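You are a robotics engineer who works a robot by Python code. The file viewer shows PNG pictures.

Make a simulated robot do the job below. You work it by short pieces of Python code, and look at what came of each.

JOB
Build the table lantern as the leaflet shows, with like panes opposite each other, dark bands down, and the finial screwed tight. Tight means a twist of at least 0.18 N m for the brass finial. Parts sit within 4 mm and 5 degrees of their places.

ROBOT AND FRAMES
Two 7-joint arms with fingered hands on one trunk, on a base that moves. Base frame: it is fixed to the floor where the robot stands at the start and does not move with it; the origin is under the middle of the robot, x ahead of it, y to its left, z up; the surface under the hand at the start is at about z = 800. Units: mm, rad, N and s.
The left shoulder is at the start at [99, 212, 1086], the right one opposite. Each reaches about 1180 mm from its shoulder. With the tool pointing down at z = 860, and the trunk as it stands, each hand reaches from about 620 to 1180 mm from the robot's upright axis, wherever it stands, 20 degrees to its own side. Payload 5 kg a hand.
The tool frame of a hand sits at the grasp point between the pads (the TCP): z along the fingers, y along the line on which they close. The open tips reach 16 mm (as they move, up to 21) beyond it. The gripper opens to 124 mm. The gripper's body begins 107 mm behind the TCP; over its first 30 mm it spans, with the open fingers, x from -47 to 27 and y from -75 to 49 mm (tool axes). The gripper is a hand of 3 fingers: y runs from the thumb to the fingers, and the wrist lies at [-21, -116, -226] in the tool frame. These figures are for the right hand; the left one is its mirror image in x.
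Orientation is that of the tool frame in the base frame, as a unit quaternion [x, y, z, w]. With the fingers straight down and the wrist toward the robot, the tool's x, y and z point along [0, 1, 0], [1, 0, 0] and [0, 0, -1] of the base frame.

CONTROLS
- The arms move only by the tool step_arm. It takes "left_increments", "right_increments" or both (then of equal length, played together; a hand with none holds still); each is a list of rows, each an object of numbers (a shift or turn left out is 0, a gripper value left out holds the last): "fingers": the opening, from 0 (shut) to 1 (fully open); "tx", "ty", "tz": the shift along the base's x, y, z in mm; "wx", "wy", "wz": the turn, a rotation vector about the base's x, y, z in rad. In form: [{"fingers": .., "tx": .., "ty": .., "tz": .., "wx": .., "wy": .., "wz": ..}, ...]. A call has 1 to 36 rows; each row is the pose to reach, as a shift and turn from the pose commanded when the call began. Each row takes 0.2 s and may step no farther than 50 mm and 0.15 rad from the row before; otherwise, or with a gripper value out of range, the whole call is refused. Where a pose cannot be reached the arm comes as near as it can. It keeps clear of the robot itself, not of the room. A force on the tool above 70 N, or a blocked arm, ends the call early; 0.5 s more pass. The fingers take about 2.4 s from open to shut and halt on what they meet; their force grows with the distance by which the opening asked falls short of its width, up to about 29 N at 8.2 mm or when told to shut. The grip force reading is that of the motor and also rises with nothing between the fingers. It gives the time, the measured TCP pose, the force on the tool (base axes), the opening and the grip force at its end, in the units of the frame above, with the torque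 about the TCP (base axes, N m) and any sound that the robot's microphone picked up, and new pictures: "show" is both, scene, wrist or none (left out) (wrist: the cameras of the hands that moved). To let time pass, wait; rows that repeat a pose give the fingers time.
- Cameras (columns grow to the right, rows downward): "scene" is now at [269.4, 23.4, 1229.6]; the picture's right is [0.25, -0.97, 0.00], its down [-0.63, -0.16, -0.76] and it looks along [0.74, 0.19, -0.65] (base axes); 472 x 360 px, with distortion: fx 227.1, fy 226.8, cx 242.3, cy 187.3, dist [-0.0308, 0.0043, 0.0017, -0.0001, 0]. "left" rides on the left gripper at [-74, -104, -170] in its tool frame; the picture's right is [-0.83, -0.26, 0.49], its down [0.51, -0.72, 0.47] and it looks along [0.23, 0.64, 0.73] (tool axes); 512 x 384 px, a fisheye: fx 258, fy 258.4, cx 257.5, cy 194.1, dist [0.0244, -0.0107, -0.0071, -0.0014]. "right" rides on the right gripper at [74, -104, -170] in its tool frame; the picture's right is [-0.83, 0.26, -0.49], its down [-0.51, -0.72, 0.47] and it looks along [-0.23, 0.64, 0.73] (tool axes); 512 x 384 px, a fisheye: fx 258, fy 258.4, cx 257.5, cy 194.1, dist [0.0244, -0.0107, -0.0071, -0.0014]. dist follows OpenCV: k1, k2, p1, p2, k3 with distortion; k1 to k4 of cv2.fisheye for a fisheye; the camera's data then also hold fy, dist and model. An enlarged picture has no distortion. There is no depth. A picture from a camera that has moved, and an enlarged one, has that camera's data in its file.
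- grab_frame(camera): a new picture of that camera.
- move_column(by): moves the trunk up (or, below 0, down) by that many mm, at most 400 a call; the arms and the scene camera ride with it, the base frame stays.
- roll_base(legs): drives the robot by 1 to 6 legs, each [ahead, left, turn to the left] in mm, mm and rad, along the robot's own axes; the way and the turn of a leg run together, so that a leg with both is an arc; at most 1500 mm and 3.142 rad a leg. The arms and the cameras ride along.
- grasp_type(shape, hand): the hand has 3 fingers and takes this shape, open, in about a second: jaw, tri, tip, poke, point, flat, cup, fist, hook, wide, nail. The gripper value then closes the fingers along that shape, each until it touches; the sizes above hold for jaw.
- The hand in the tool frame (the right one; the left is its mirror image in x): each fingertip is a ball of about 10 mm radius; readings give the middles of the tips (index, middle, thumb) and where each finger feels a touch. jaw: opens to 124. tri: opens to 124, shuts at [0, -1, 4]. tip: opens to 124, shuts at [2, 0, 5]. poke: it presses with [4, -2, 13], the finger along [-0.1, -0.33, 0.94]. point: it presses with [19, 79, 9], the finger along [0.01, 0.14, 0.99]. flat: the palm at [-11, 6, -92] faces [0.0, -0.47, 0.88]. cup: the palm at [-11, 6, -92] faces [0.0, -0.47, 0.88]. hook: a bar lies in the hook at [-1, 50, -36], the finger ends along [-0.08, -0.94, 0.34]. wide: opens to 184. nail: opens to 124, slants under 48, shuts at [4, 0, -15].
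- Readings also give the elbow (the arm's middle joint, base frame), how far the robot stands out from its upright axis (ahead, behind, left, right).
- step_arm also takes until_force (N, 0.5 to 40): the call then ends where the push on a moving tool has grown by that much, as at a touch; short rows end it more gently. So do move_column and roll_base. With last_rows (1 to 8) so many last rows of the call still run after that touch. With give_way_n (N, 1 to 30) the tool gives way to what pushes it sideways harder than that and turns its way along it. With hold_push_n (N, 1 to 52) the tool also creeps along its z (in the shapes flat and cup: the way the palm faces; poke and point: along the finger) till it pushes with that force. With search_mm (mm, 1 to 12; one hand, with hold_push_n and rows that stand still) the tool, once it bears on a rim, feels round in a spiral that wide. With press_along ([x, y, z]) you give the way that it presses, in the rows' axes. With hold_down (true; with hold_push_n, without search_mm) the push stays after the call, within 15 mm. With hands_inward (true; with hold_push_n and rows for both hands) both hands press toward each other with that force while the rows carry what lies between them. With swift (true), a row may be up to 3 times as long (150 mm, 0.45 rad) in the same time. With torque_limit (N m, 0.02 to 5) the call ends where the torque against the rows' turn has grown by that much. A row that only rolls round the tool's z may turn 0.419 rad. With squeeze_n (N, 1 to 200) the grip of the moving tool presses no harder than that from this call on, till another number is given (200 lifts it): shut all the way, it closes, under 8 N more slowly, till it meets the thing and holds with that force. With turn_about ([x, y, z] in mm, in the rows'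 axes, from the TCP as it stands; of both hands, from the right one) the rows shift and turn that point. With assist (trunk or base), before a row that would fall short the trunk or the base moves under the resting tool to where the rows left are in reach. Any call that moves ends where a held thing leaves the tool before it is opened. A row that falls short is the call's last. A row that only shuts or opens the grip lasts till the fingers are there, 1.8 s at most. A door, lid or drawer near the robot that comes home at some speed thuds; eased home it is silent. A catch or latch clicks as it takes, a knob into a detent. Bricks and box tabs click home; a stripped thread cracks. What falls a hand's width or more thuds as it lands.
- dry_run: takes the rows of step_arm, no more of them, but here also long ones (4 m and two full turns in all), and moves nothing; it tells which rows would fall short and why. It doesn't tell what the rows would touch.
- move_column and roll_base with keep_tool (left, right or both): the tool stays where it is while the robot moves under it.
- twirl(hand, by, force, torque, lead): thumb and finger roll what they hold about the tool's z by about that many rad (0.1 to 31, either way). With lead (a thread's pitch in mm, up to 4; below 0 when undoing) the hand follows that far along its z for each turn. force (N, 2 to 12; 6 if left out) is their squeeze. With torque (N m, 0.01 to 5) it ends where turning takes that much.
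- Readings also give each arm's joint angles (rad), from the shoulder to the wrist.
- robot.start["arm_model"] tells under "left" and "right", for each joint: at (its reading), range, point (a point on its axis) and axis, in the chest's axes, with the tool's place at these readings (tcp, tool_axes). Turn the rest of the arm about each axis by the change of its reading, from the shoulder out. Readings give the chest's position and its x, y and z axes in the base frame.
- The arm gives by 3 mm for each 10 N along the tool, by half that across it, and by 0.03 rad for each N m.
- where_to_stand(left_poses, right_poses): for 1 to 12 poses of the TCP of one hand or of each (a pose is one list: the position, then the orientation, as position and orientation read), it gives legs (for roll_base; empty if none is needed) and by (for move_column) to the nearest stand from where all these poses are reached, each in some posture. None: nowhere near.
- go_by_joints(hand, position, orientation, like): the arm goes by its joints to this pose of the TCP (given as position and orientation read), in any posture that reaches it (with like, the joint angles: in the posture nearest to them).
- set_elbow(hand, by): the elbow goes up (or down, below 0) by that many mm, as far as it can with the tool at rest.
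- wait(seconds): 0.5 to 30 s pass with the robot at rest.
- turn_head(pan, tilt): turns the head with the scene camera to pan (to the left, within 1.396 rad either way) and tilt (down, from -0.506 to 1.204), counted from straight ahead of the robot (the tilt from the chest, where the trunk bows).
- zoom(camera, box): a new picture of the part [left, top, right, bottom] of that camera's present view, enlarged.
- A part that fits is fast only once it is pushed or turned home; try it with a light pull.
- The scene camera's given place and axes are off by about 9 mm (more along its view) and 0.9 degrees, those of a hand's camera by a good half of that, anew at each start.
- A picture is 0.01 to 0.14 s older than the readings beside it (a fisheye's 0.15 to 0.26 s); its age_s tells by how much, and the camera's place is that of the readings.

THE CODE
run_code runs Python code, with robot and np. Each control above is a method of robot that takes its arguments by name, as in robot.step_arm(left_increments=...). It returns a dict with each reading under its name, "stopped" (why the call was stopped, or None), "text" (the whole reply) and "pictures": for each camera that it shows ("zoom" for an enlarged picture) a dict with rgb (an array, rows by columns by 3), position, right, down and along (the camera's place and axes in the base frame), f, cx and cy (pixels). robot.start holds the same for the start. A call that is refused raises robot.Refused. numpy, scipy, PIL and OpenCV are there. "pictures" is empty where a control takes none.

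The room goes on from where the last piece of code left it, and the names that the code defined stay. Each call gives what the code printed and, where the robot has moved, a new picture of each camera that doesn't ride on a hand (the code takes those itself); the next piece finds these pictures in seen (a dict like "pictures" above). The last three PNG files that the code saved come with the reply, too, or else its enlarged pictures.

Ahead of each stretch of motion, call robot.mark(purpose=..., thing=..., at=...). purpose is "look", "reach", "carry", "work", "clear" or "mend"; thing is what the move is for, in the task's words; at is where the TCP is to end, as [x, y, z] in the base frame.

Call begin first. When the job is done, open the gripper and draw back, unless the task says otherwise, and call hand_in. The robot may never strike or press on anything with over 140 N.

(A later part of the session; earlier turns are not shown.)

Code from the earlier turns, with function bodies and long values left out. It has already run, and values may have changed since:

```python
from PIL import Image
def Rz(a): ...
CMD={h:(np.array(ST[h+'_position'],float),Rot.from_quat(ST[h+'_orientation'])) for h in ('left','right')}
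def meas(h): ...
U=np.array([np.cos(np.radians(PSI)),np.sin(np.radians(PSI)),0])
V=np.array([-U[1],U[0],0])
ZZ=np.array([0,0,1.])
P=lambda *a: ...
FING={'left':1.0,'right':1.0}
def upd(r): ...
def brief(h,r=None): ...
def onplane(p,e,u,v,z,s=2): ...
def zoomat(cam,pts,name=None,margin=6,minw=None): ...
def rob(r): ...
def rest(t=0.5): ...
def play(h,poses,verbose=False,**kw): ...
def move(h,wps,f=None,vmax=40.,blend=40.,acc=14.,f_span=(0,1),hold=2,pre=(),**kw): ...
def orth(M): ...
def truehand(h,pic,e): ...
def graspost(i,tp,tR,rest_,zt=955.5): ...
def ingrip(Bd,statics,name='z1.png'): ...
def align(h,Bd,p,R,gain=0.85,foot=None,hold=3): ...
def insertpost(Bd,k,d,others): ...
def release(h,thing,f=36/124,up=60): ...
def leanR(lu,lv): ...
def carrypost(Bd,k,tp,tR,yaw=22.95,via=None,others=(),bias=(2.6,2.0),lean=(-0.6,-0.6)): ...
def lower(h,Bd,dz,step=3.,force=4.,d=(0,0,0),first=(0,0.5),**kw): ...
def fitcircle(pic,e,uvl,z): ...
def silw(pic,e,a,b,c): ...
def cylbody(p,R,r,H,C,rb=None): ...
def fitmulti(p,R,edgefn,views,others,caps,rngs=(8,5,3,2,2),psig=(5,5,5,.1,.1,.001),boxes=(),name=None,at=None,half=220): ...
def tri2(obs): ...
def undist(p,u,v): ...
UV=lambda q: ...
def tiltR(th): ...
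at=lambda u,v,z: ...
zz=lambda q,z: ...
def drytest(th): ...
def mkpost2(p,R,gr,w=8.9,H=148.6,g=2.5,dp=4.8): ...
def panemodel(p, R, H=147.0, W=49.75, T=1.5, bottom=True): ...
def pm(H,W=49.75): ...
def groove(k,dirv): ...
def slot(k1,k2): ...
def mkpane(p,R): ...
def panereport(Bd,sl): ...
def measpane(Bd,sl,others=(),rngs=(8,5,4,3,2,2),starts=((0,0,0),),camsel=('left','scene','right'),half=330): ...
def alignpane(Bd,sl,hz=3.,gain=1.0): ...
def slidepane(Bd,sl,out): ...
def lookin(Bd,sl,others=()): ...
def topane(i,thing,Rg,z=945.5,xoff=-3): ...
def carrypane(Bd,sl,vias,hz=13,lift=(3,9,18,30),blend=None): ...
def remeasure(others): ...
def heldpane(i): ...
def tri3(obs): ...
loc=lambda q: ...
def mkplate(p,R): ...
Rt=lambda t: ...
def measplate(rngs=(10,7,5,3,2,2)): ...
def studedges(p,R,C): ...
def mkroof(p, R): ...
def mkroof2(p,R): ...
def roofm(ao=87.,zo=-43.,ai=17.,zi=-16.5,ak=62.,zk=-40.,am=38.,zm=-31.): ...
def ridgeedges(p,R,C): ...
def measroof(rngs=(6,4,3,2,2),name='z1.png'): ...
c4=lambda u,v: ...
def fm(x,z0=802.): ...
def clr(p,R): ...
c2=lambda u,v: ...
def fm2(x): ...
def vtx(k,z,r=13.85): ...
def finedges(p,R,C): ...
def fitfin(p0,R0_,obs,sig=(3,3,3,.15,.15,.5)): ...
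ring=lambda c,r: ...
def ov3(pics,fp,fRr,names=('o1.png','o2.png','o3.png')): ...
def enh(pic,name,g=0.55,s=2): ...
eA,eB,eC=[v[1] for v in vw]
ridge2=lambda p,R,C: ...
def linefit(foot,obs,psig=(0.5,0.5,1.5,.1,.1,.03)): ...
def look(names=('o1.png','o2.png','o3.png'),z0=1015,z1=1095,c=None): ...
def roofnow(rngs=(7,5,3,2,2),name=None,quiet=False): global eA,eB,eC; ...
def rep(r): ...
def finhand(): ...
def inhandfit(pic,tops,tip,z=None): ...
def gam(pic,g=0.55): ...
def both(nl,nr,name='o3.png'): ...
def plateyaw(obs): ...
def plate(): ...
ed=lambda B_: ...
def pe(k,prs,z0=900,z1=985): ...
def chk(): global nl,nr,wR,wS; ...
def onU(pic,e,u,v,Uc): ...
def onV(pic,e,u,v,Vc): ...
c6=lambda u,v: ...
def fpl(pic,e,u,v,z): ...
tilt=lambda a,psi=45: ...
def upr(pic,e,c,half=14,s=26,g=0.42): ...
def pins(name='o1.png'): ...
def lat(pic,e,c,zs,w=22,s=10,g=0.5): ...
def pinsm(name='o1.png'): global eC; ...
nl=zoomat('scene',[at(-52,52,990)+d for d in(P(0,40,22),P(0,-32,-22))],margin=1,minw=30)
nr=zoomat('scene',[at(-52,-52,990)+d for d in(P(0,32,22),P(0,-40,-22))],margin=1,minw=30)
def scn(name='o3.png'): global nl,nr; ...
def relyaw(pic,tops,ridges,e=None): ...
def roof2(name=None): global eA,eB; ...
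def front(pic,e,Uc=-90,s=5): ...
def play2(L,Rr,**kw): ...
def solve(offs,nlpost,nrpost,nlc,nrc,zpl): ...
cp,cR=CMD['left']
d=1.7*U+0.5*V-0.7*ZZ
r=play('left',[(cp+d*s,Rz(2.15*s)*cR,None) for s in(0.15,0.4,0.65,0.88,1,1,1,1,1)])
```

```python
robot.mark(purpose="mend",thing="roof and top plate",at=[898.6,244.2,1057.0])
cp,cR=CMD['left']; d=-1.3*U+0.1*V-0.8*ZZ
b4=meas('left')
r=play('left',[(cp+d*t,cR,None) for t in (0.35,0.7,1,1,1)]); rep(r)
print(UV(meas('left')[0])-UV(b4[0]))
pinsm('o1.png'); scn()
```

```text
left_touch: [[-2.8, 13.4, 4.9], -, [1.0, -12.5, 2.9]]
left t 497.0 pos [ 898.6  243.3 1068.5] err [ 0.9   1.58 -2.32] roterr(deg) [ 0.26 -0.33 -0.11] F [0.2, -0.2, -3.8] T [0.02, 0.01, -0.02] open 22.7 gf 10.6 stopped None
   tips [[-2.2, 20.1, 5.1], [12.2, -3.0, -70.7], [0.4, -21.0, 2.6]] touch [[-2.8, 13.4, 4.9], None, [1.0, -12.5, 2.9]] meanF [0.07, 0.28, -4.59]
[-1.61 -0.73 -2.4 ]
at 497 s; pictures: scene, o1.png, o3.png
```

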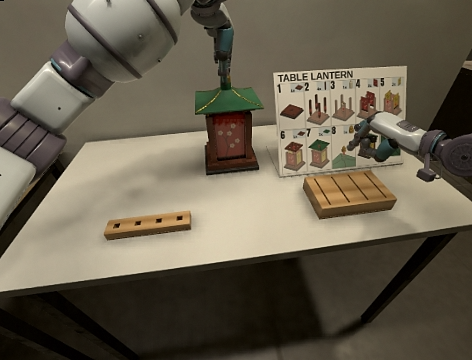

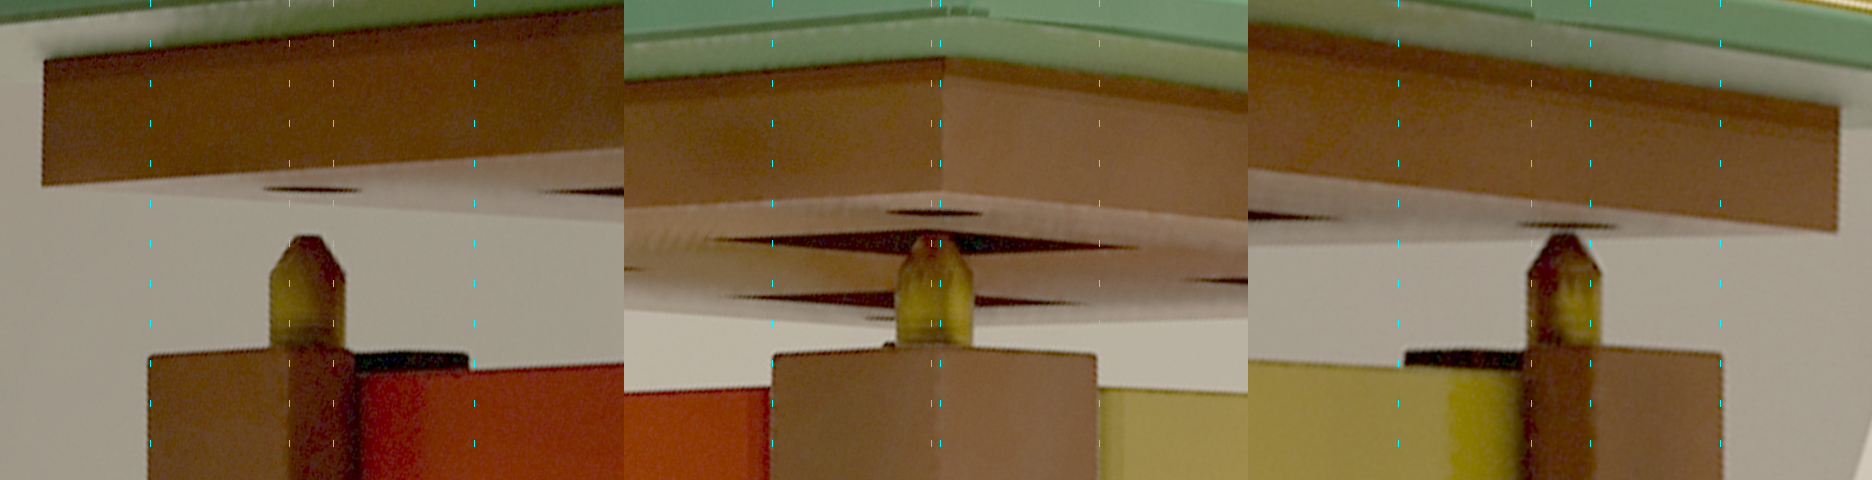

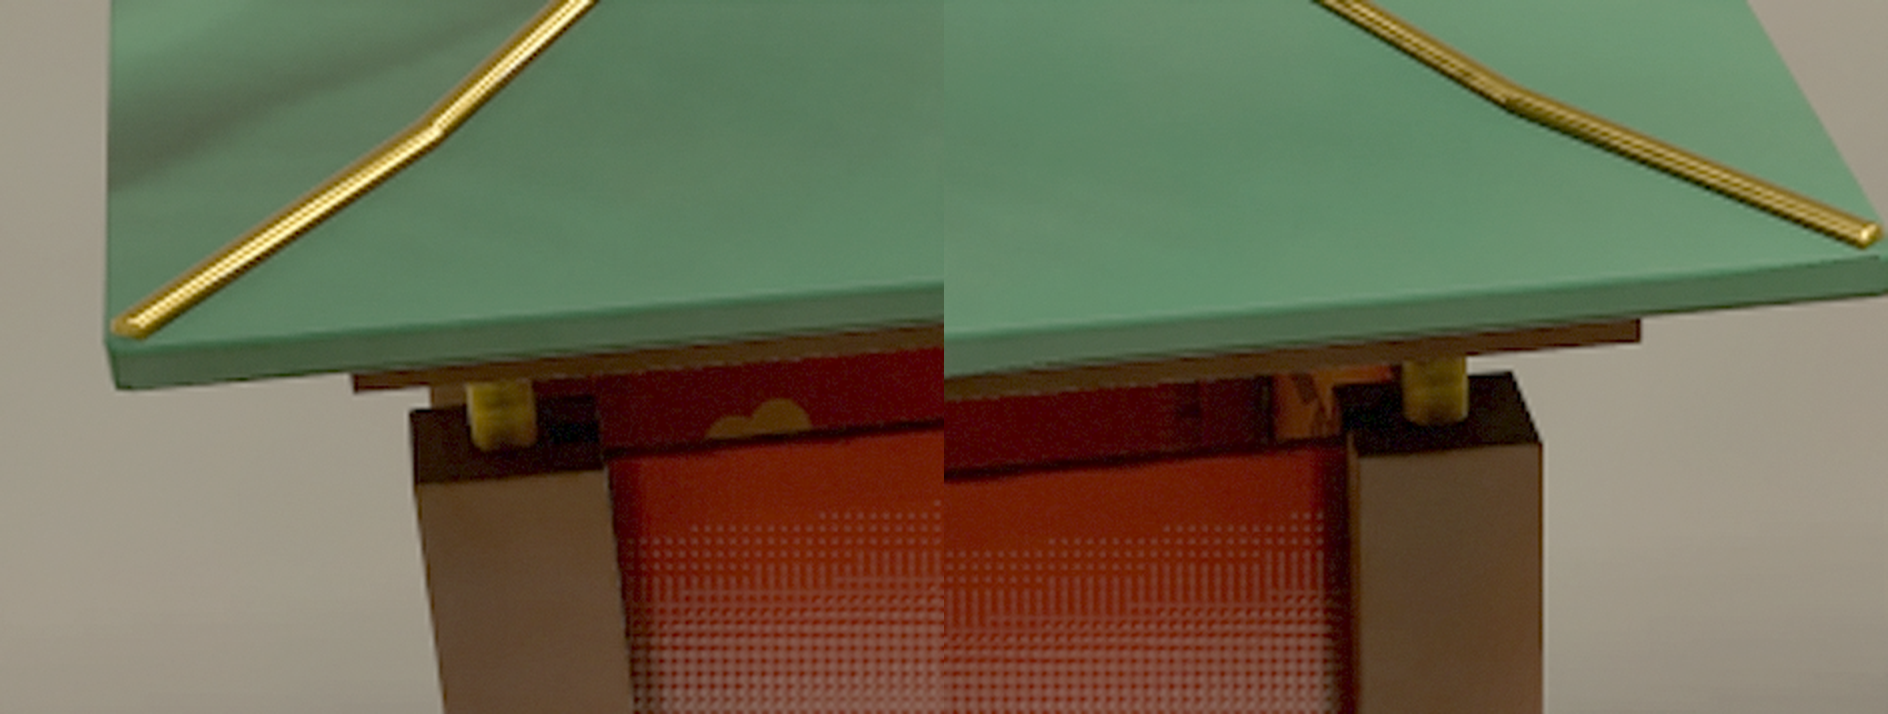

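```python
print(solve((0.3,0.0,0.25),(416,484),(1541,443),(355,392),(1640,341),0))
```

```text
near posts (U,V of top) [-56.02  54.1 ] [-56.21 -55.29]
plate corners [array([-70.5 ,  67.17, 996.59]), array([-70.5 , -72.55, 996.37])]
near edge dV -2.1 -> a,b [-1.69 -1.95] yaw -0.04 res [-0.46  0.2   0.4   0.2 ]
[-1.69 -1.95 -0.  ]
at 497 s; pictures: none, as the robot has not moved
```

```python
scn('o2.png'); pinsm('o1.png'); scn('o3.png')
print(nl.get('age_s'), nl['position'], nr['position'])
```

```text
0.021 [ 269.6   23.5 1230.4] [ 269.6   23.5 1230.4]
at 497 s; pictures: o2.png, o1.png, o3.png
```

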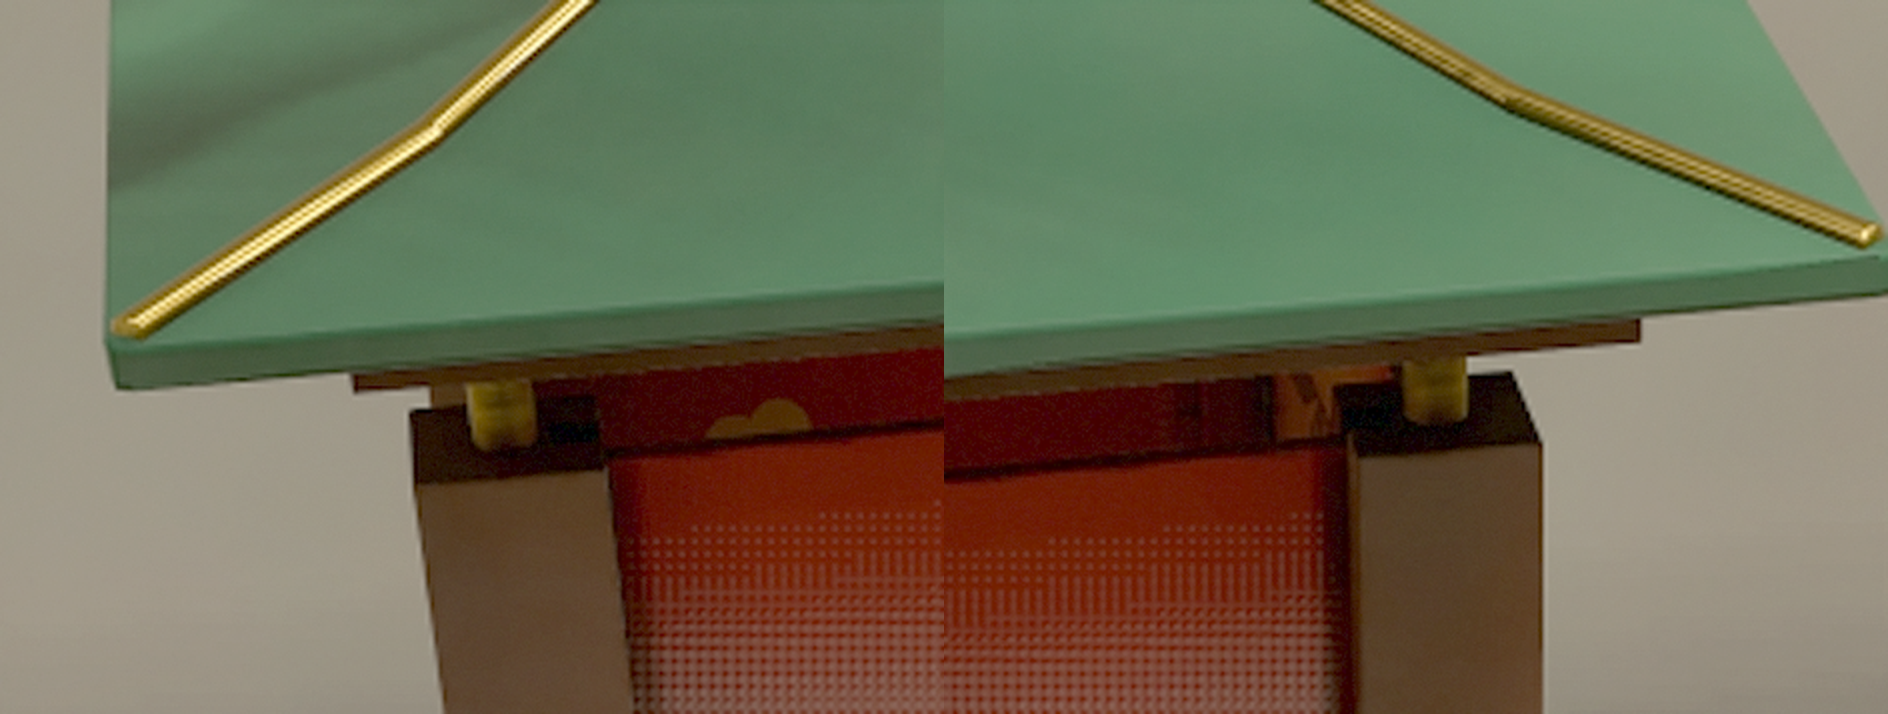

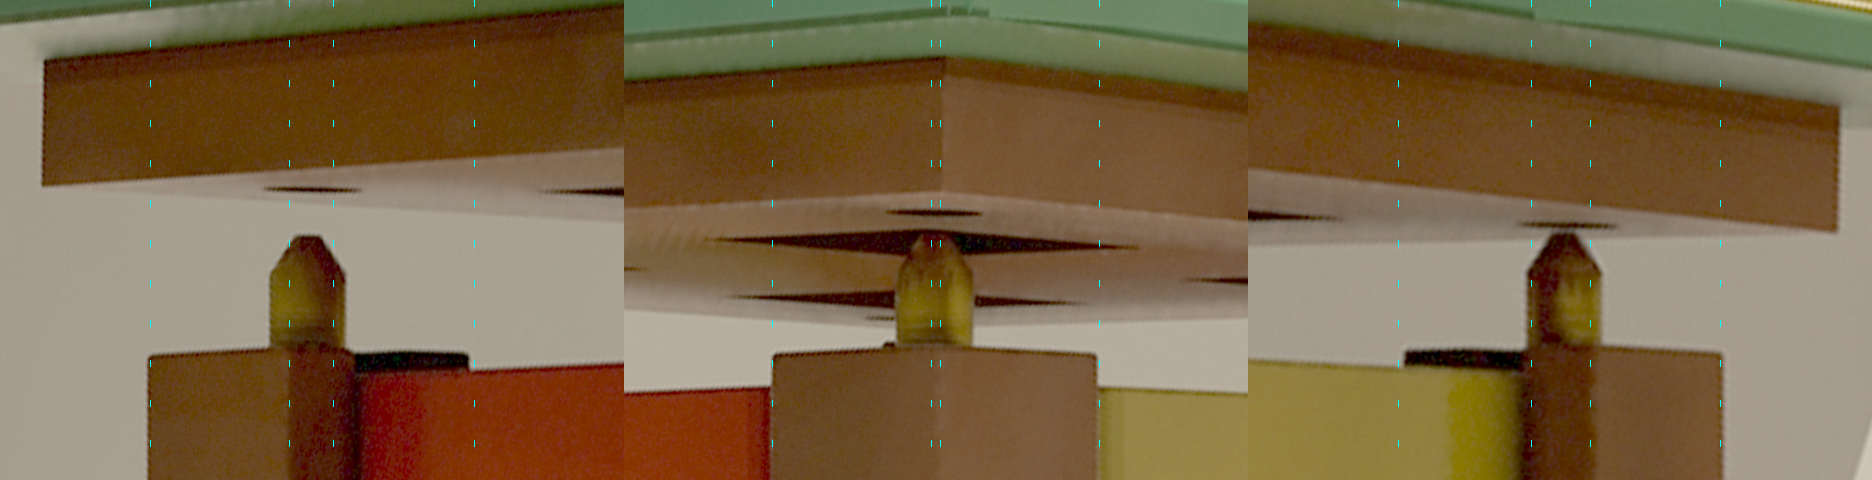

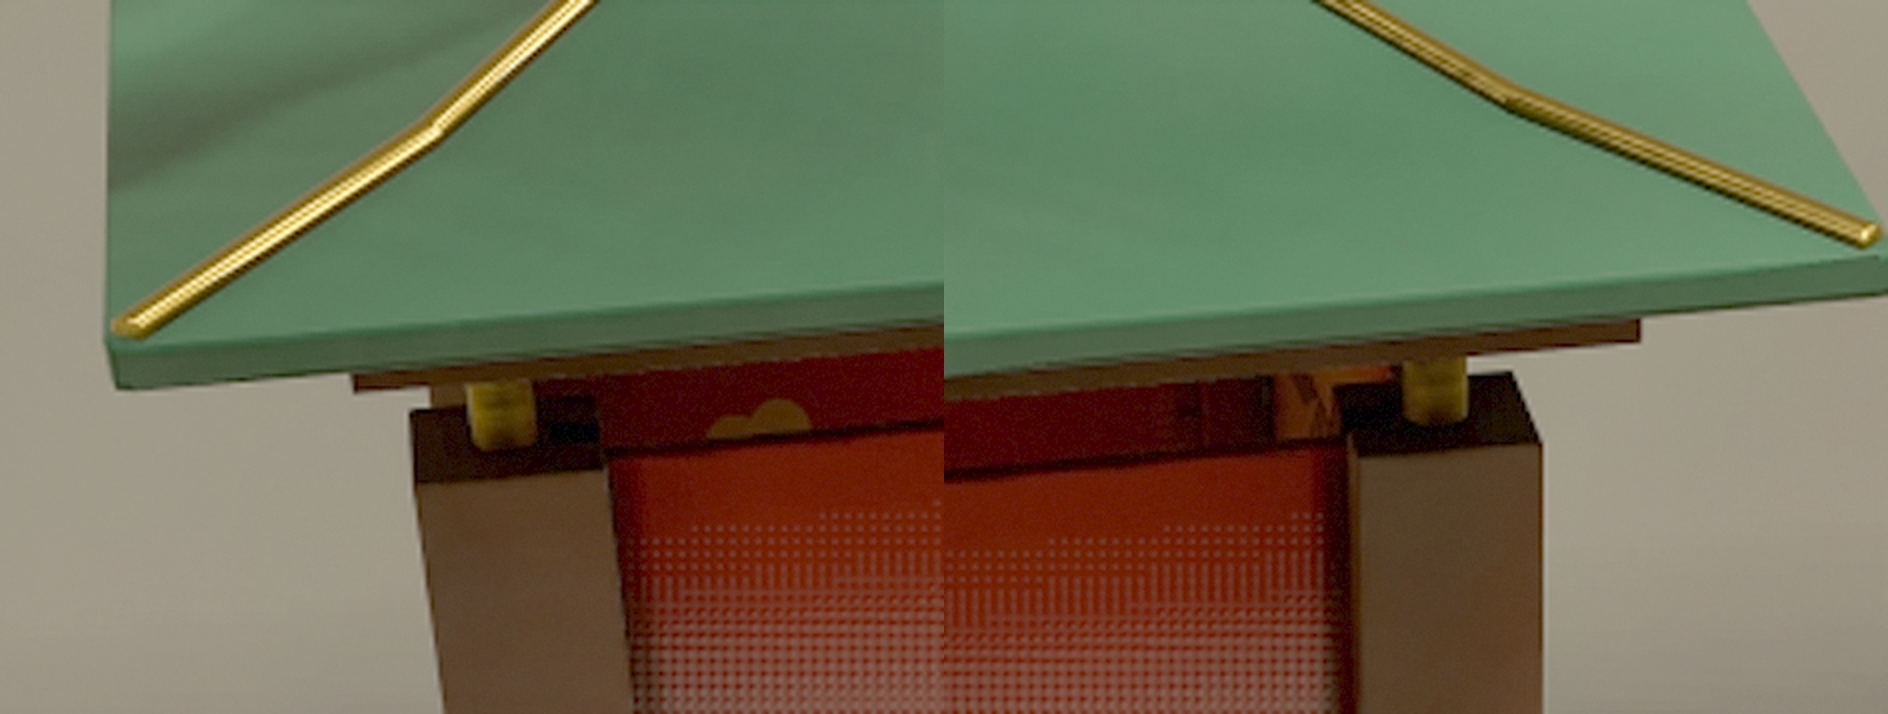

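```python
r=robot.wait(seconds=1.5); upd(r); brief('left')
pinsm('o1.png'); scn('o3.png')
```

```text
left t 498.5 pos [ 898.6  243.4 1068.4] err [ 0.9   1.68 -2.42] roterr(deg) [ 0.26 -0.33 -0.11] F [-0.3, -0.8, -4.5] T [0.05, 0.05, 0.0] open 20.7 gf 9.7 stopped None
at 499 s; pictures: scene, o1.png, o3.png
```

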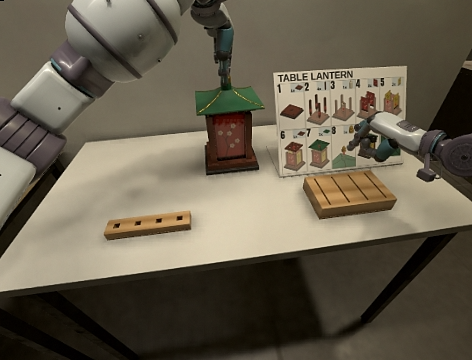

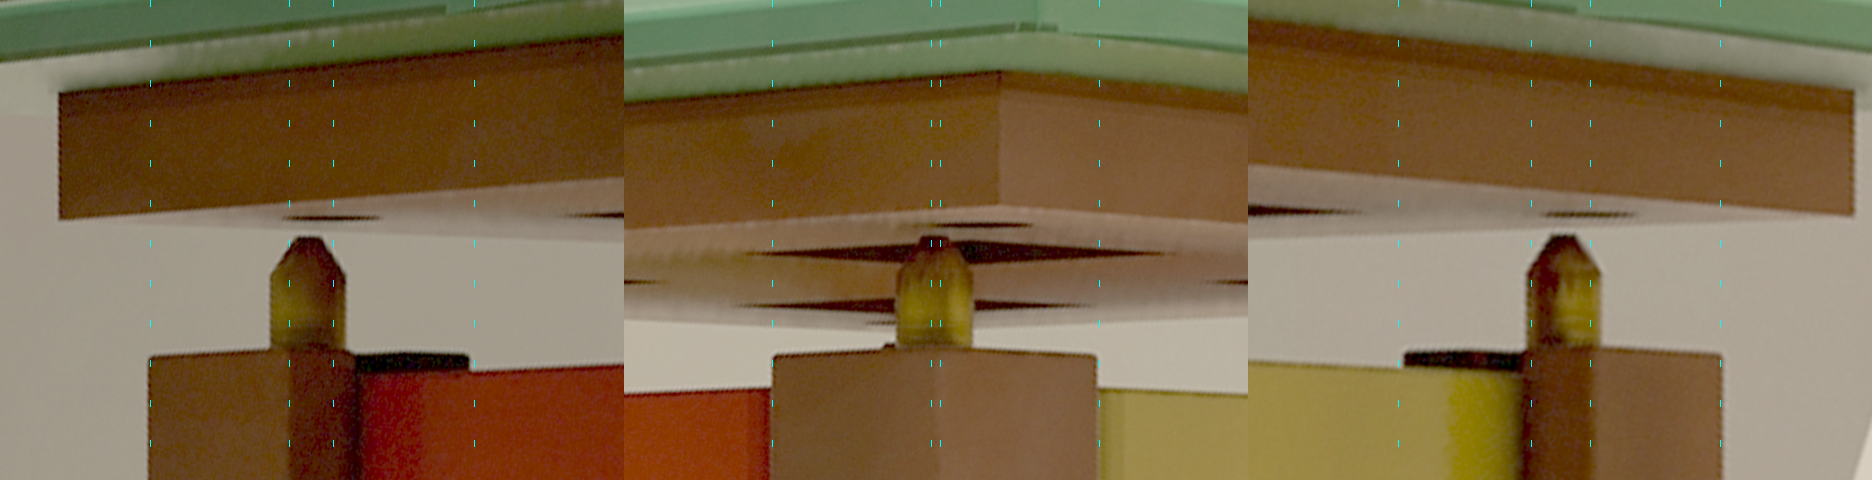

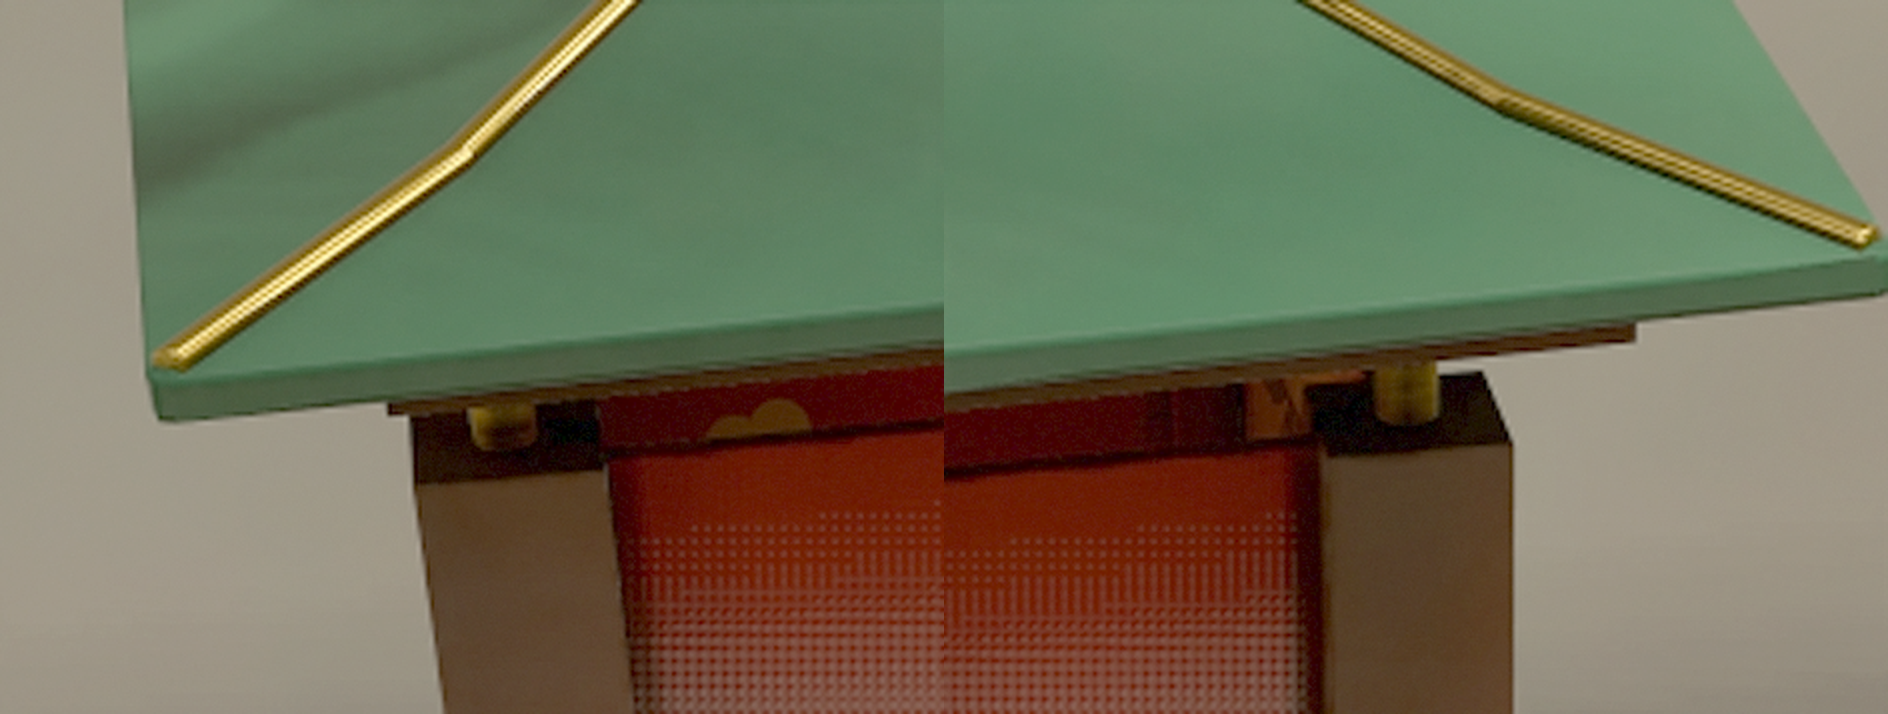

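```python
print(r['text'])
c=meas('left')[0]-ZZ*8
pa=zoomat('left',[c+d for d in (P(25,25,25),P(-25,-25,-25),P(25,-25,0),P(-25,25,0))],margin=2)
pb=zoomat('right',[c+d for d in (P(25,25,25),P(-25,-25,-25),P(25,-25,0),P(-25,25,0))],margin=2)
pc=zoomat('scene',[c+d for d in (P(25,25,25),P(-25,-25,-25),P(25,-25,0),P(-25,25,0))],margin=2)
enh(pa,'o1.png');enh(pb,'o2.png');enh(pc,'o3.png')
```

```text
t: 498.5
left_position: [898.6, 243.4, 1068.4]
left_orientation: [0.624, 0.782, 0.003, 0.0]
left_ft_force: [-0.3, -0.8, -4.5]
left_mean force: [0.04, 0.13, -4.36]
left_ft_torque: [0.05, 0.05, 0.0]
left_opening: 20.7
left_grasp_force: 9.7
left_shape: tip
left_fingertips: [[-2.2, 20.1, 5.1], [12.5, -3.3, -71.0], [-0.9, -21.3, 3.9]]
left_touch: [[-3.4, 13.3, 5.2], -, [-0.1, -13.5, 4.1]]
left_joint angles: [2.087, 0.665, -0.935, 1.536, 0.888, -1.73, 0.824]
left_elbow: [493.2, 484.5, 1065.3]
right_position: [887.1, -127.8, 902.5]
right_orientation: [0.359, 0.868, 0.319, 0.13]
right_ft_force: [0.1, -0.5, -0.1]
right_mean force: [0.27, 0.03, -0.02]
right_ft_torque: [0.02, -0.03, -0.01]
right_opening: 0.0
right_grasp_force: 0.1
right_shape: poke
right_fingertips: [[4.8, 0.8, 3.8], [-13.7, -4.1, -55.8], [7.9, -4.0, -49.7]]
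right_joint angles: [2.063, 0.972, -1.567, 1.733, 1.628, -0.129, -0.155]
right_elbow: [393.8, -585.7, 1046.9]
trunk travel left (down, up): [-277.0, 287.0]
robot x, y, heading: [-1.0, 0.1, 0.0]
stands out: [955.0, 297.0, 581.0, 668.0]
chest position: [83.7, -0.4, 1098.8]
chest axes: [[0.8075, -0.0001, -0.5898], [0.0, 1.0, -0.0001], [0.5898, 0.0001, 0.8075]]
head pan, tilt: [0.25, 0.705]
at 499 s; pictures: o1.png, o2.png, o3.png
```

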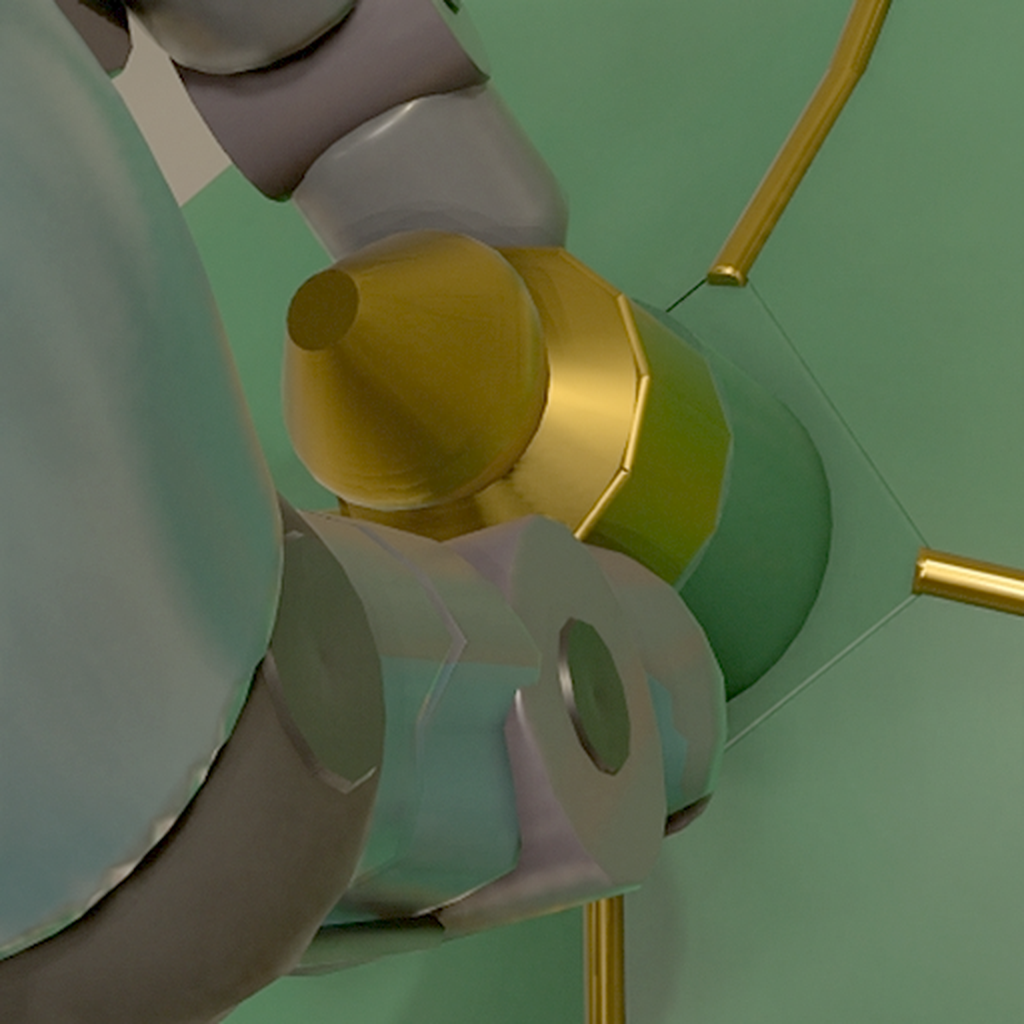

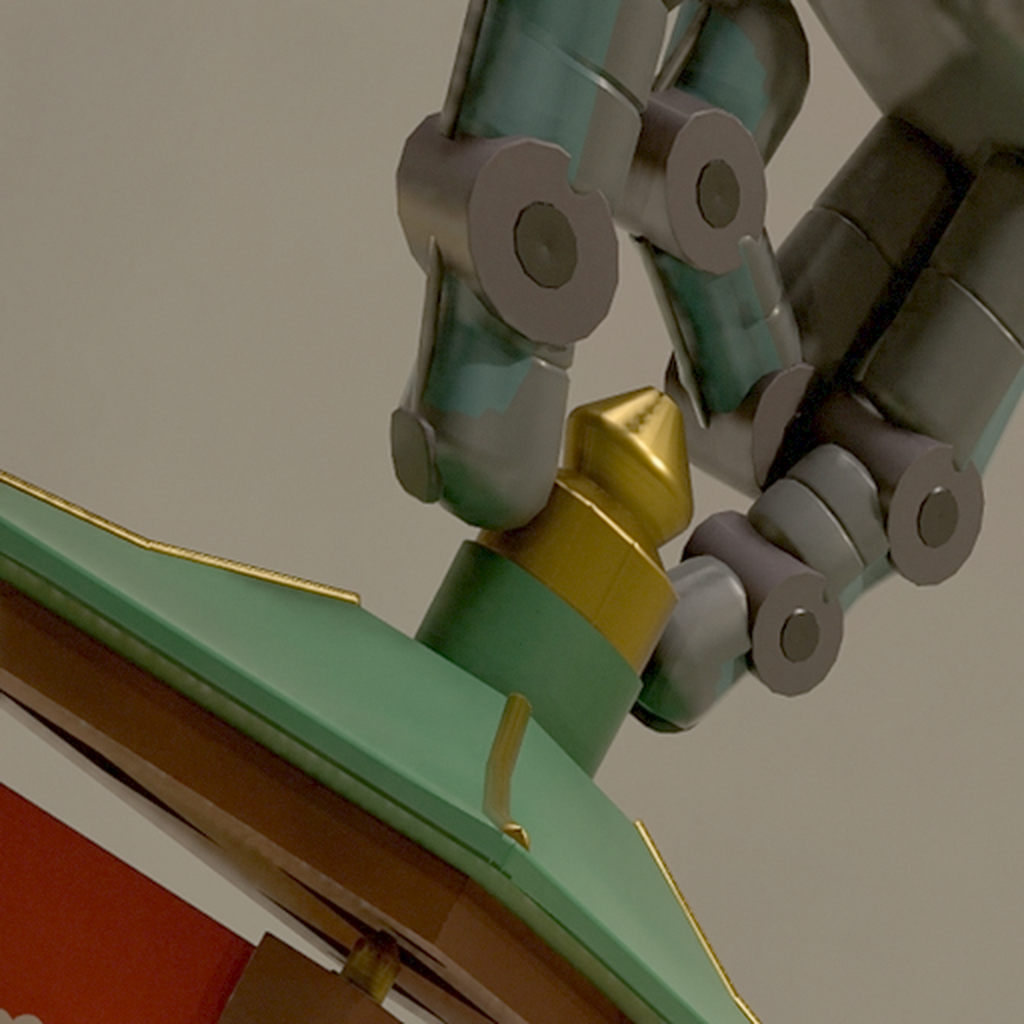

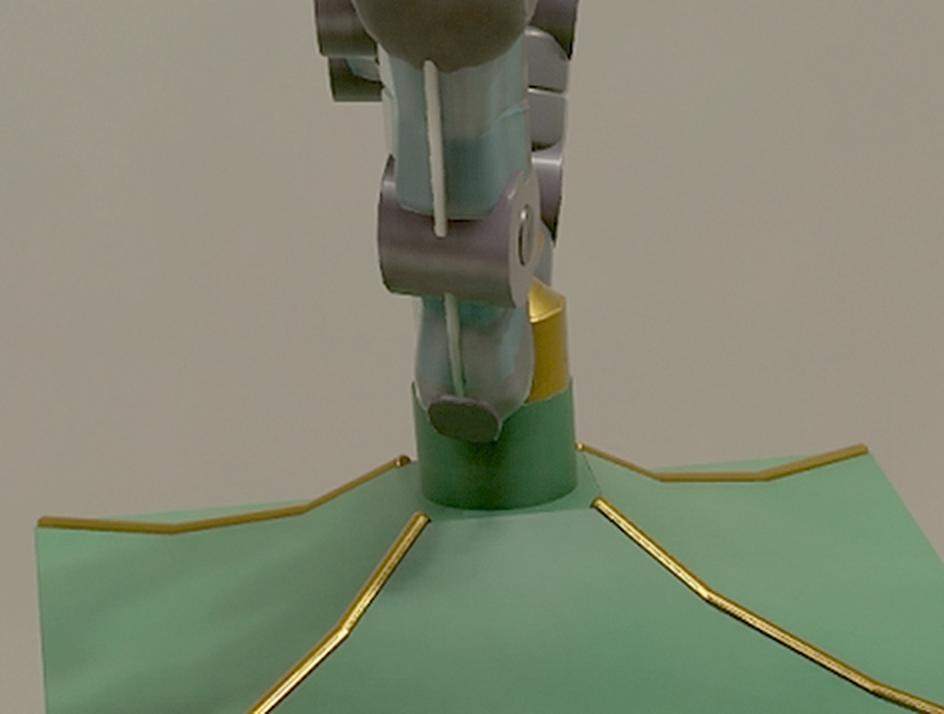

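```python
print(solve((1.85,3.7,2.0),(416,484),(1512,443),(390,415),(1636,341),0))
M=Image.new('RGB',(1872,3*260))
M2=Image.new('RGB',(1888,3*260))
for k in range(3):
    r=robot.wait(seconds=0.5); upd(r); print(r['t'],r['left_opening'],r['left_grasp_force'],r['left_fingertips'],r['left_touch'],r['left_mean force'],r['left_position'])
    pinsm('t.png'); M.paste(Image.open('t.png').crop((0,130,1872,390)),(0,260*k))
    scn('t.png'); M2.paste(Image.open('t.png').crop((0,260,1888,520)),(0,260*k))
import os; os.remove('t.png')
M.save('o1.png');M2.save('o3.png')
```

```text
near posts (U,V of top) [-56.05  54.11] [-56.23 -55.32]
plate corners [array([-70.5 ,  64.32, 994.15]), array([-70.5 , -74.96, 996.17])]
near edge dV -4.71 -> a,b [-0.01 -3.04] yaw 1.18 res [-0.24  0.1   0.21  0.1 ]
[-0.01 -3.04  0.02]
499.0 20.7 9.9 [[-2.2, 20.1, 5.1], [12.5, -3.3, -71.0], [-0.9, -21.3, 3.9]] [[-2.9, 13.2, 5.2], None, [0.0, -12.8, 4.3]] [-0.45, -0.12, -4.63] [898.6, 243.3, 1068.4]
499.5 20.7 9.8 [[-2.2, 20.1, 5.1], [12.5, -3.3, -71.0], [-0.9, -21.3, 3.9]] [[-3.8, 13.3, 5.0], None, [-0.1, -12.5, 3.6]] [-0.11, 0.17, -4.46] [898.6, 243.3, 1068.4]
500.0 20.8 9.8 [[-2.2, 20.1, 5.1], [12.5, -3.3, -71.0], [-0.4, -21.4, 3.7]] [[-2.1, 12.4, 5.3], None, [1.5, -13.4, 4.0]] [0.0, -0.19, -4.57] [898.6, 243.4, 1068.4]
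at 500 s; pictures: scene, o1.png, o3.png
```

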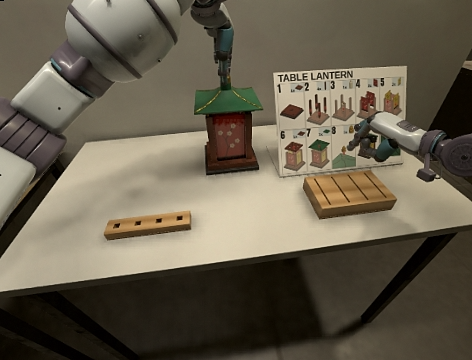

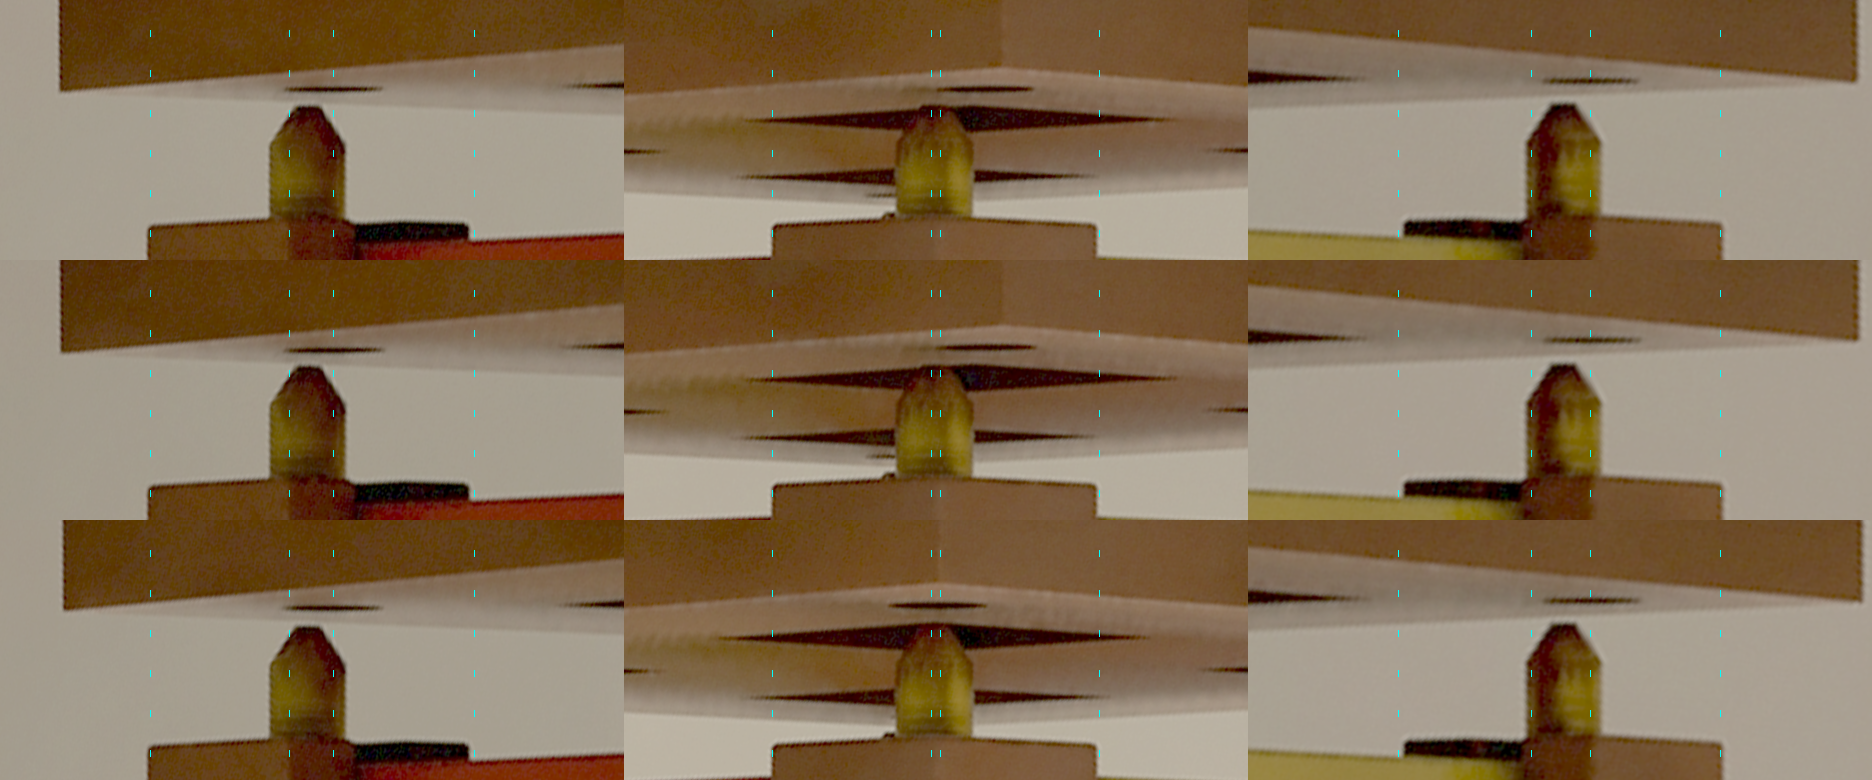

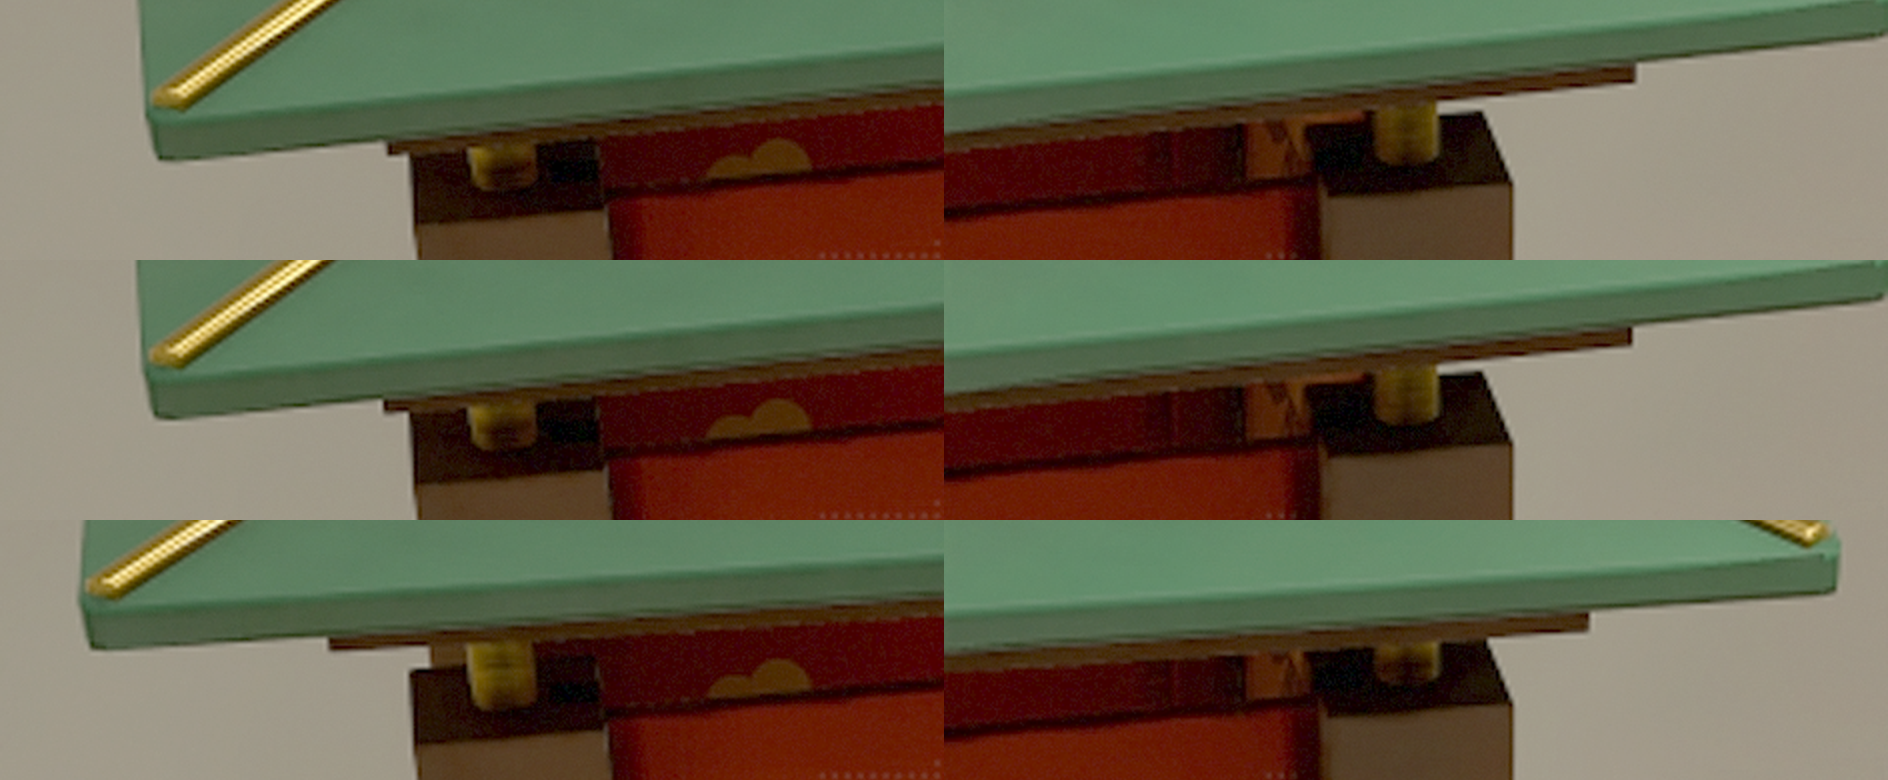

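```python
cp,cR=CMD['left']; d=2.8*V+0.2*ZZ
b4=meas('left')
r=play('left',[(cp+d*t,cR,None) for t in (0.25,0.65,1,1,1)]); rep(r)
print(UV(meas('left')[0])-UV(b4[0]))
pinsm('o1.png'); scn()
```

```text
left_touch: [[-3.1, 13.1, 5.7], -, [0.2, -12.7, 4.2]]
left t 501.2 pos [ 897.8  246.2 1068.7] err [ 1.19  1.9  -2.32] roterr(deg) [ 0.26 -0.33 -0.11] F [-0.3, -0.3, -4.7] T [0.05, 0.0, 0.03] open 21.1 gf 10.0 stopped None
   tips [[-2.2, 20.1, 5.1], [12.5, -3.3, -71.0], [-0.6, -21.2, 3.3]] touch [[-3.1, 13.1, 5.7], None, [0.2, -12.7, 4.2]] meanF [-0.49, 0.12, -4.18]
[0.35 2.89 0.3 ]
at 501 s; pictures: scene, o1.png, o3.png
```

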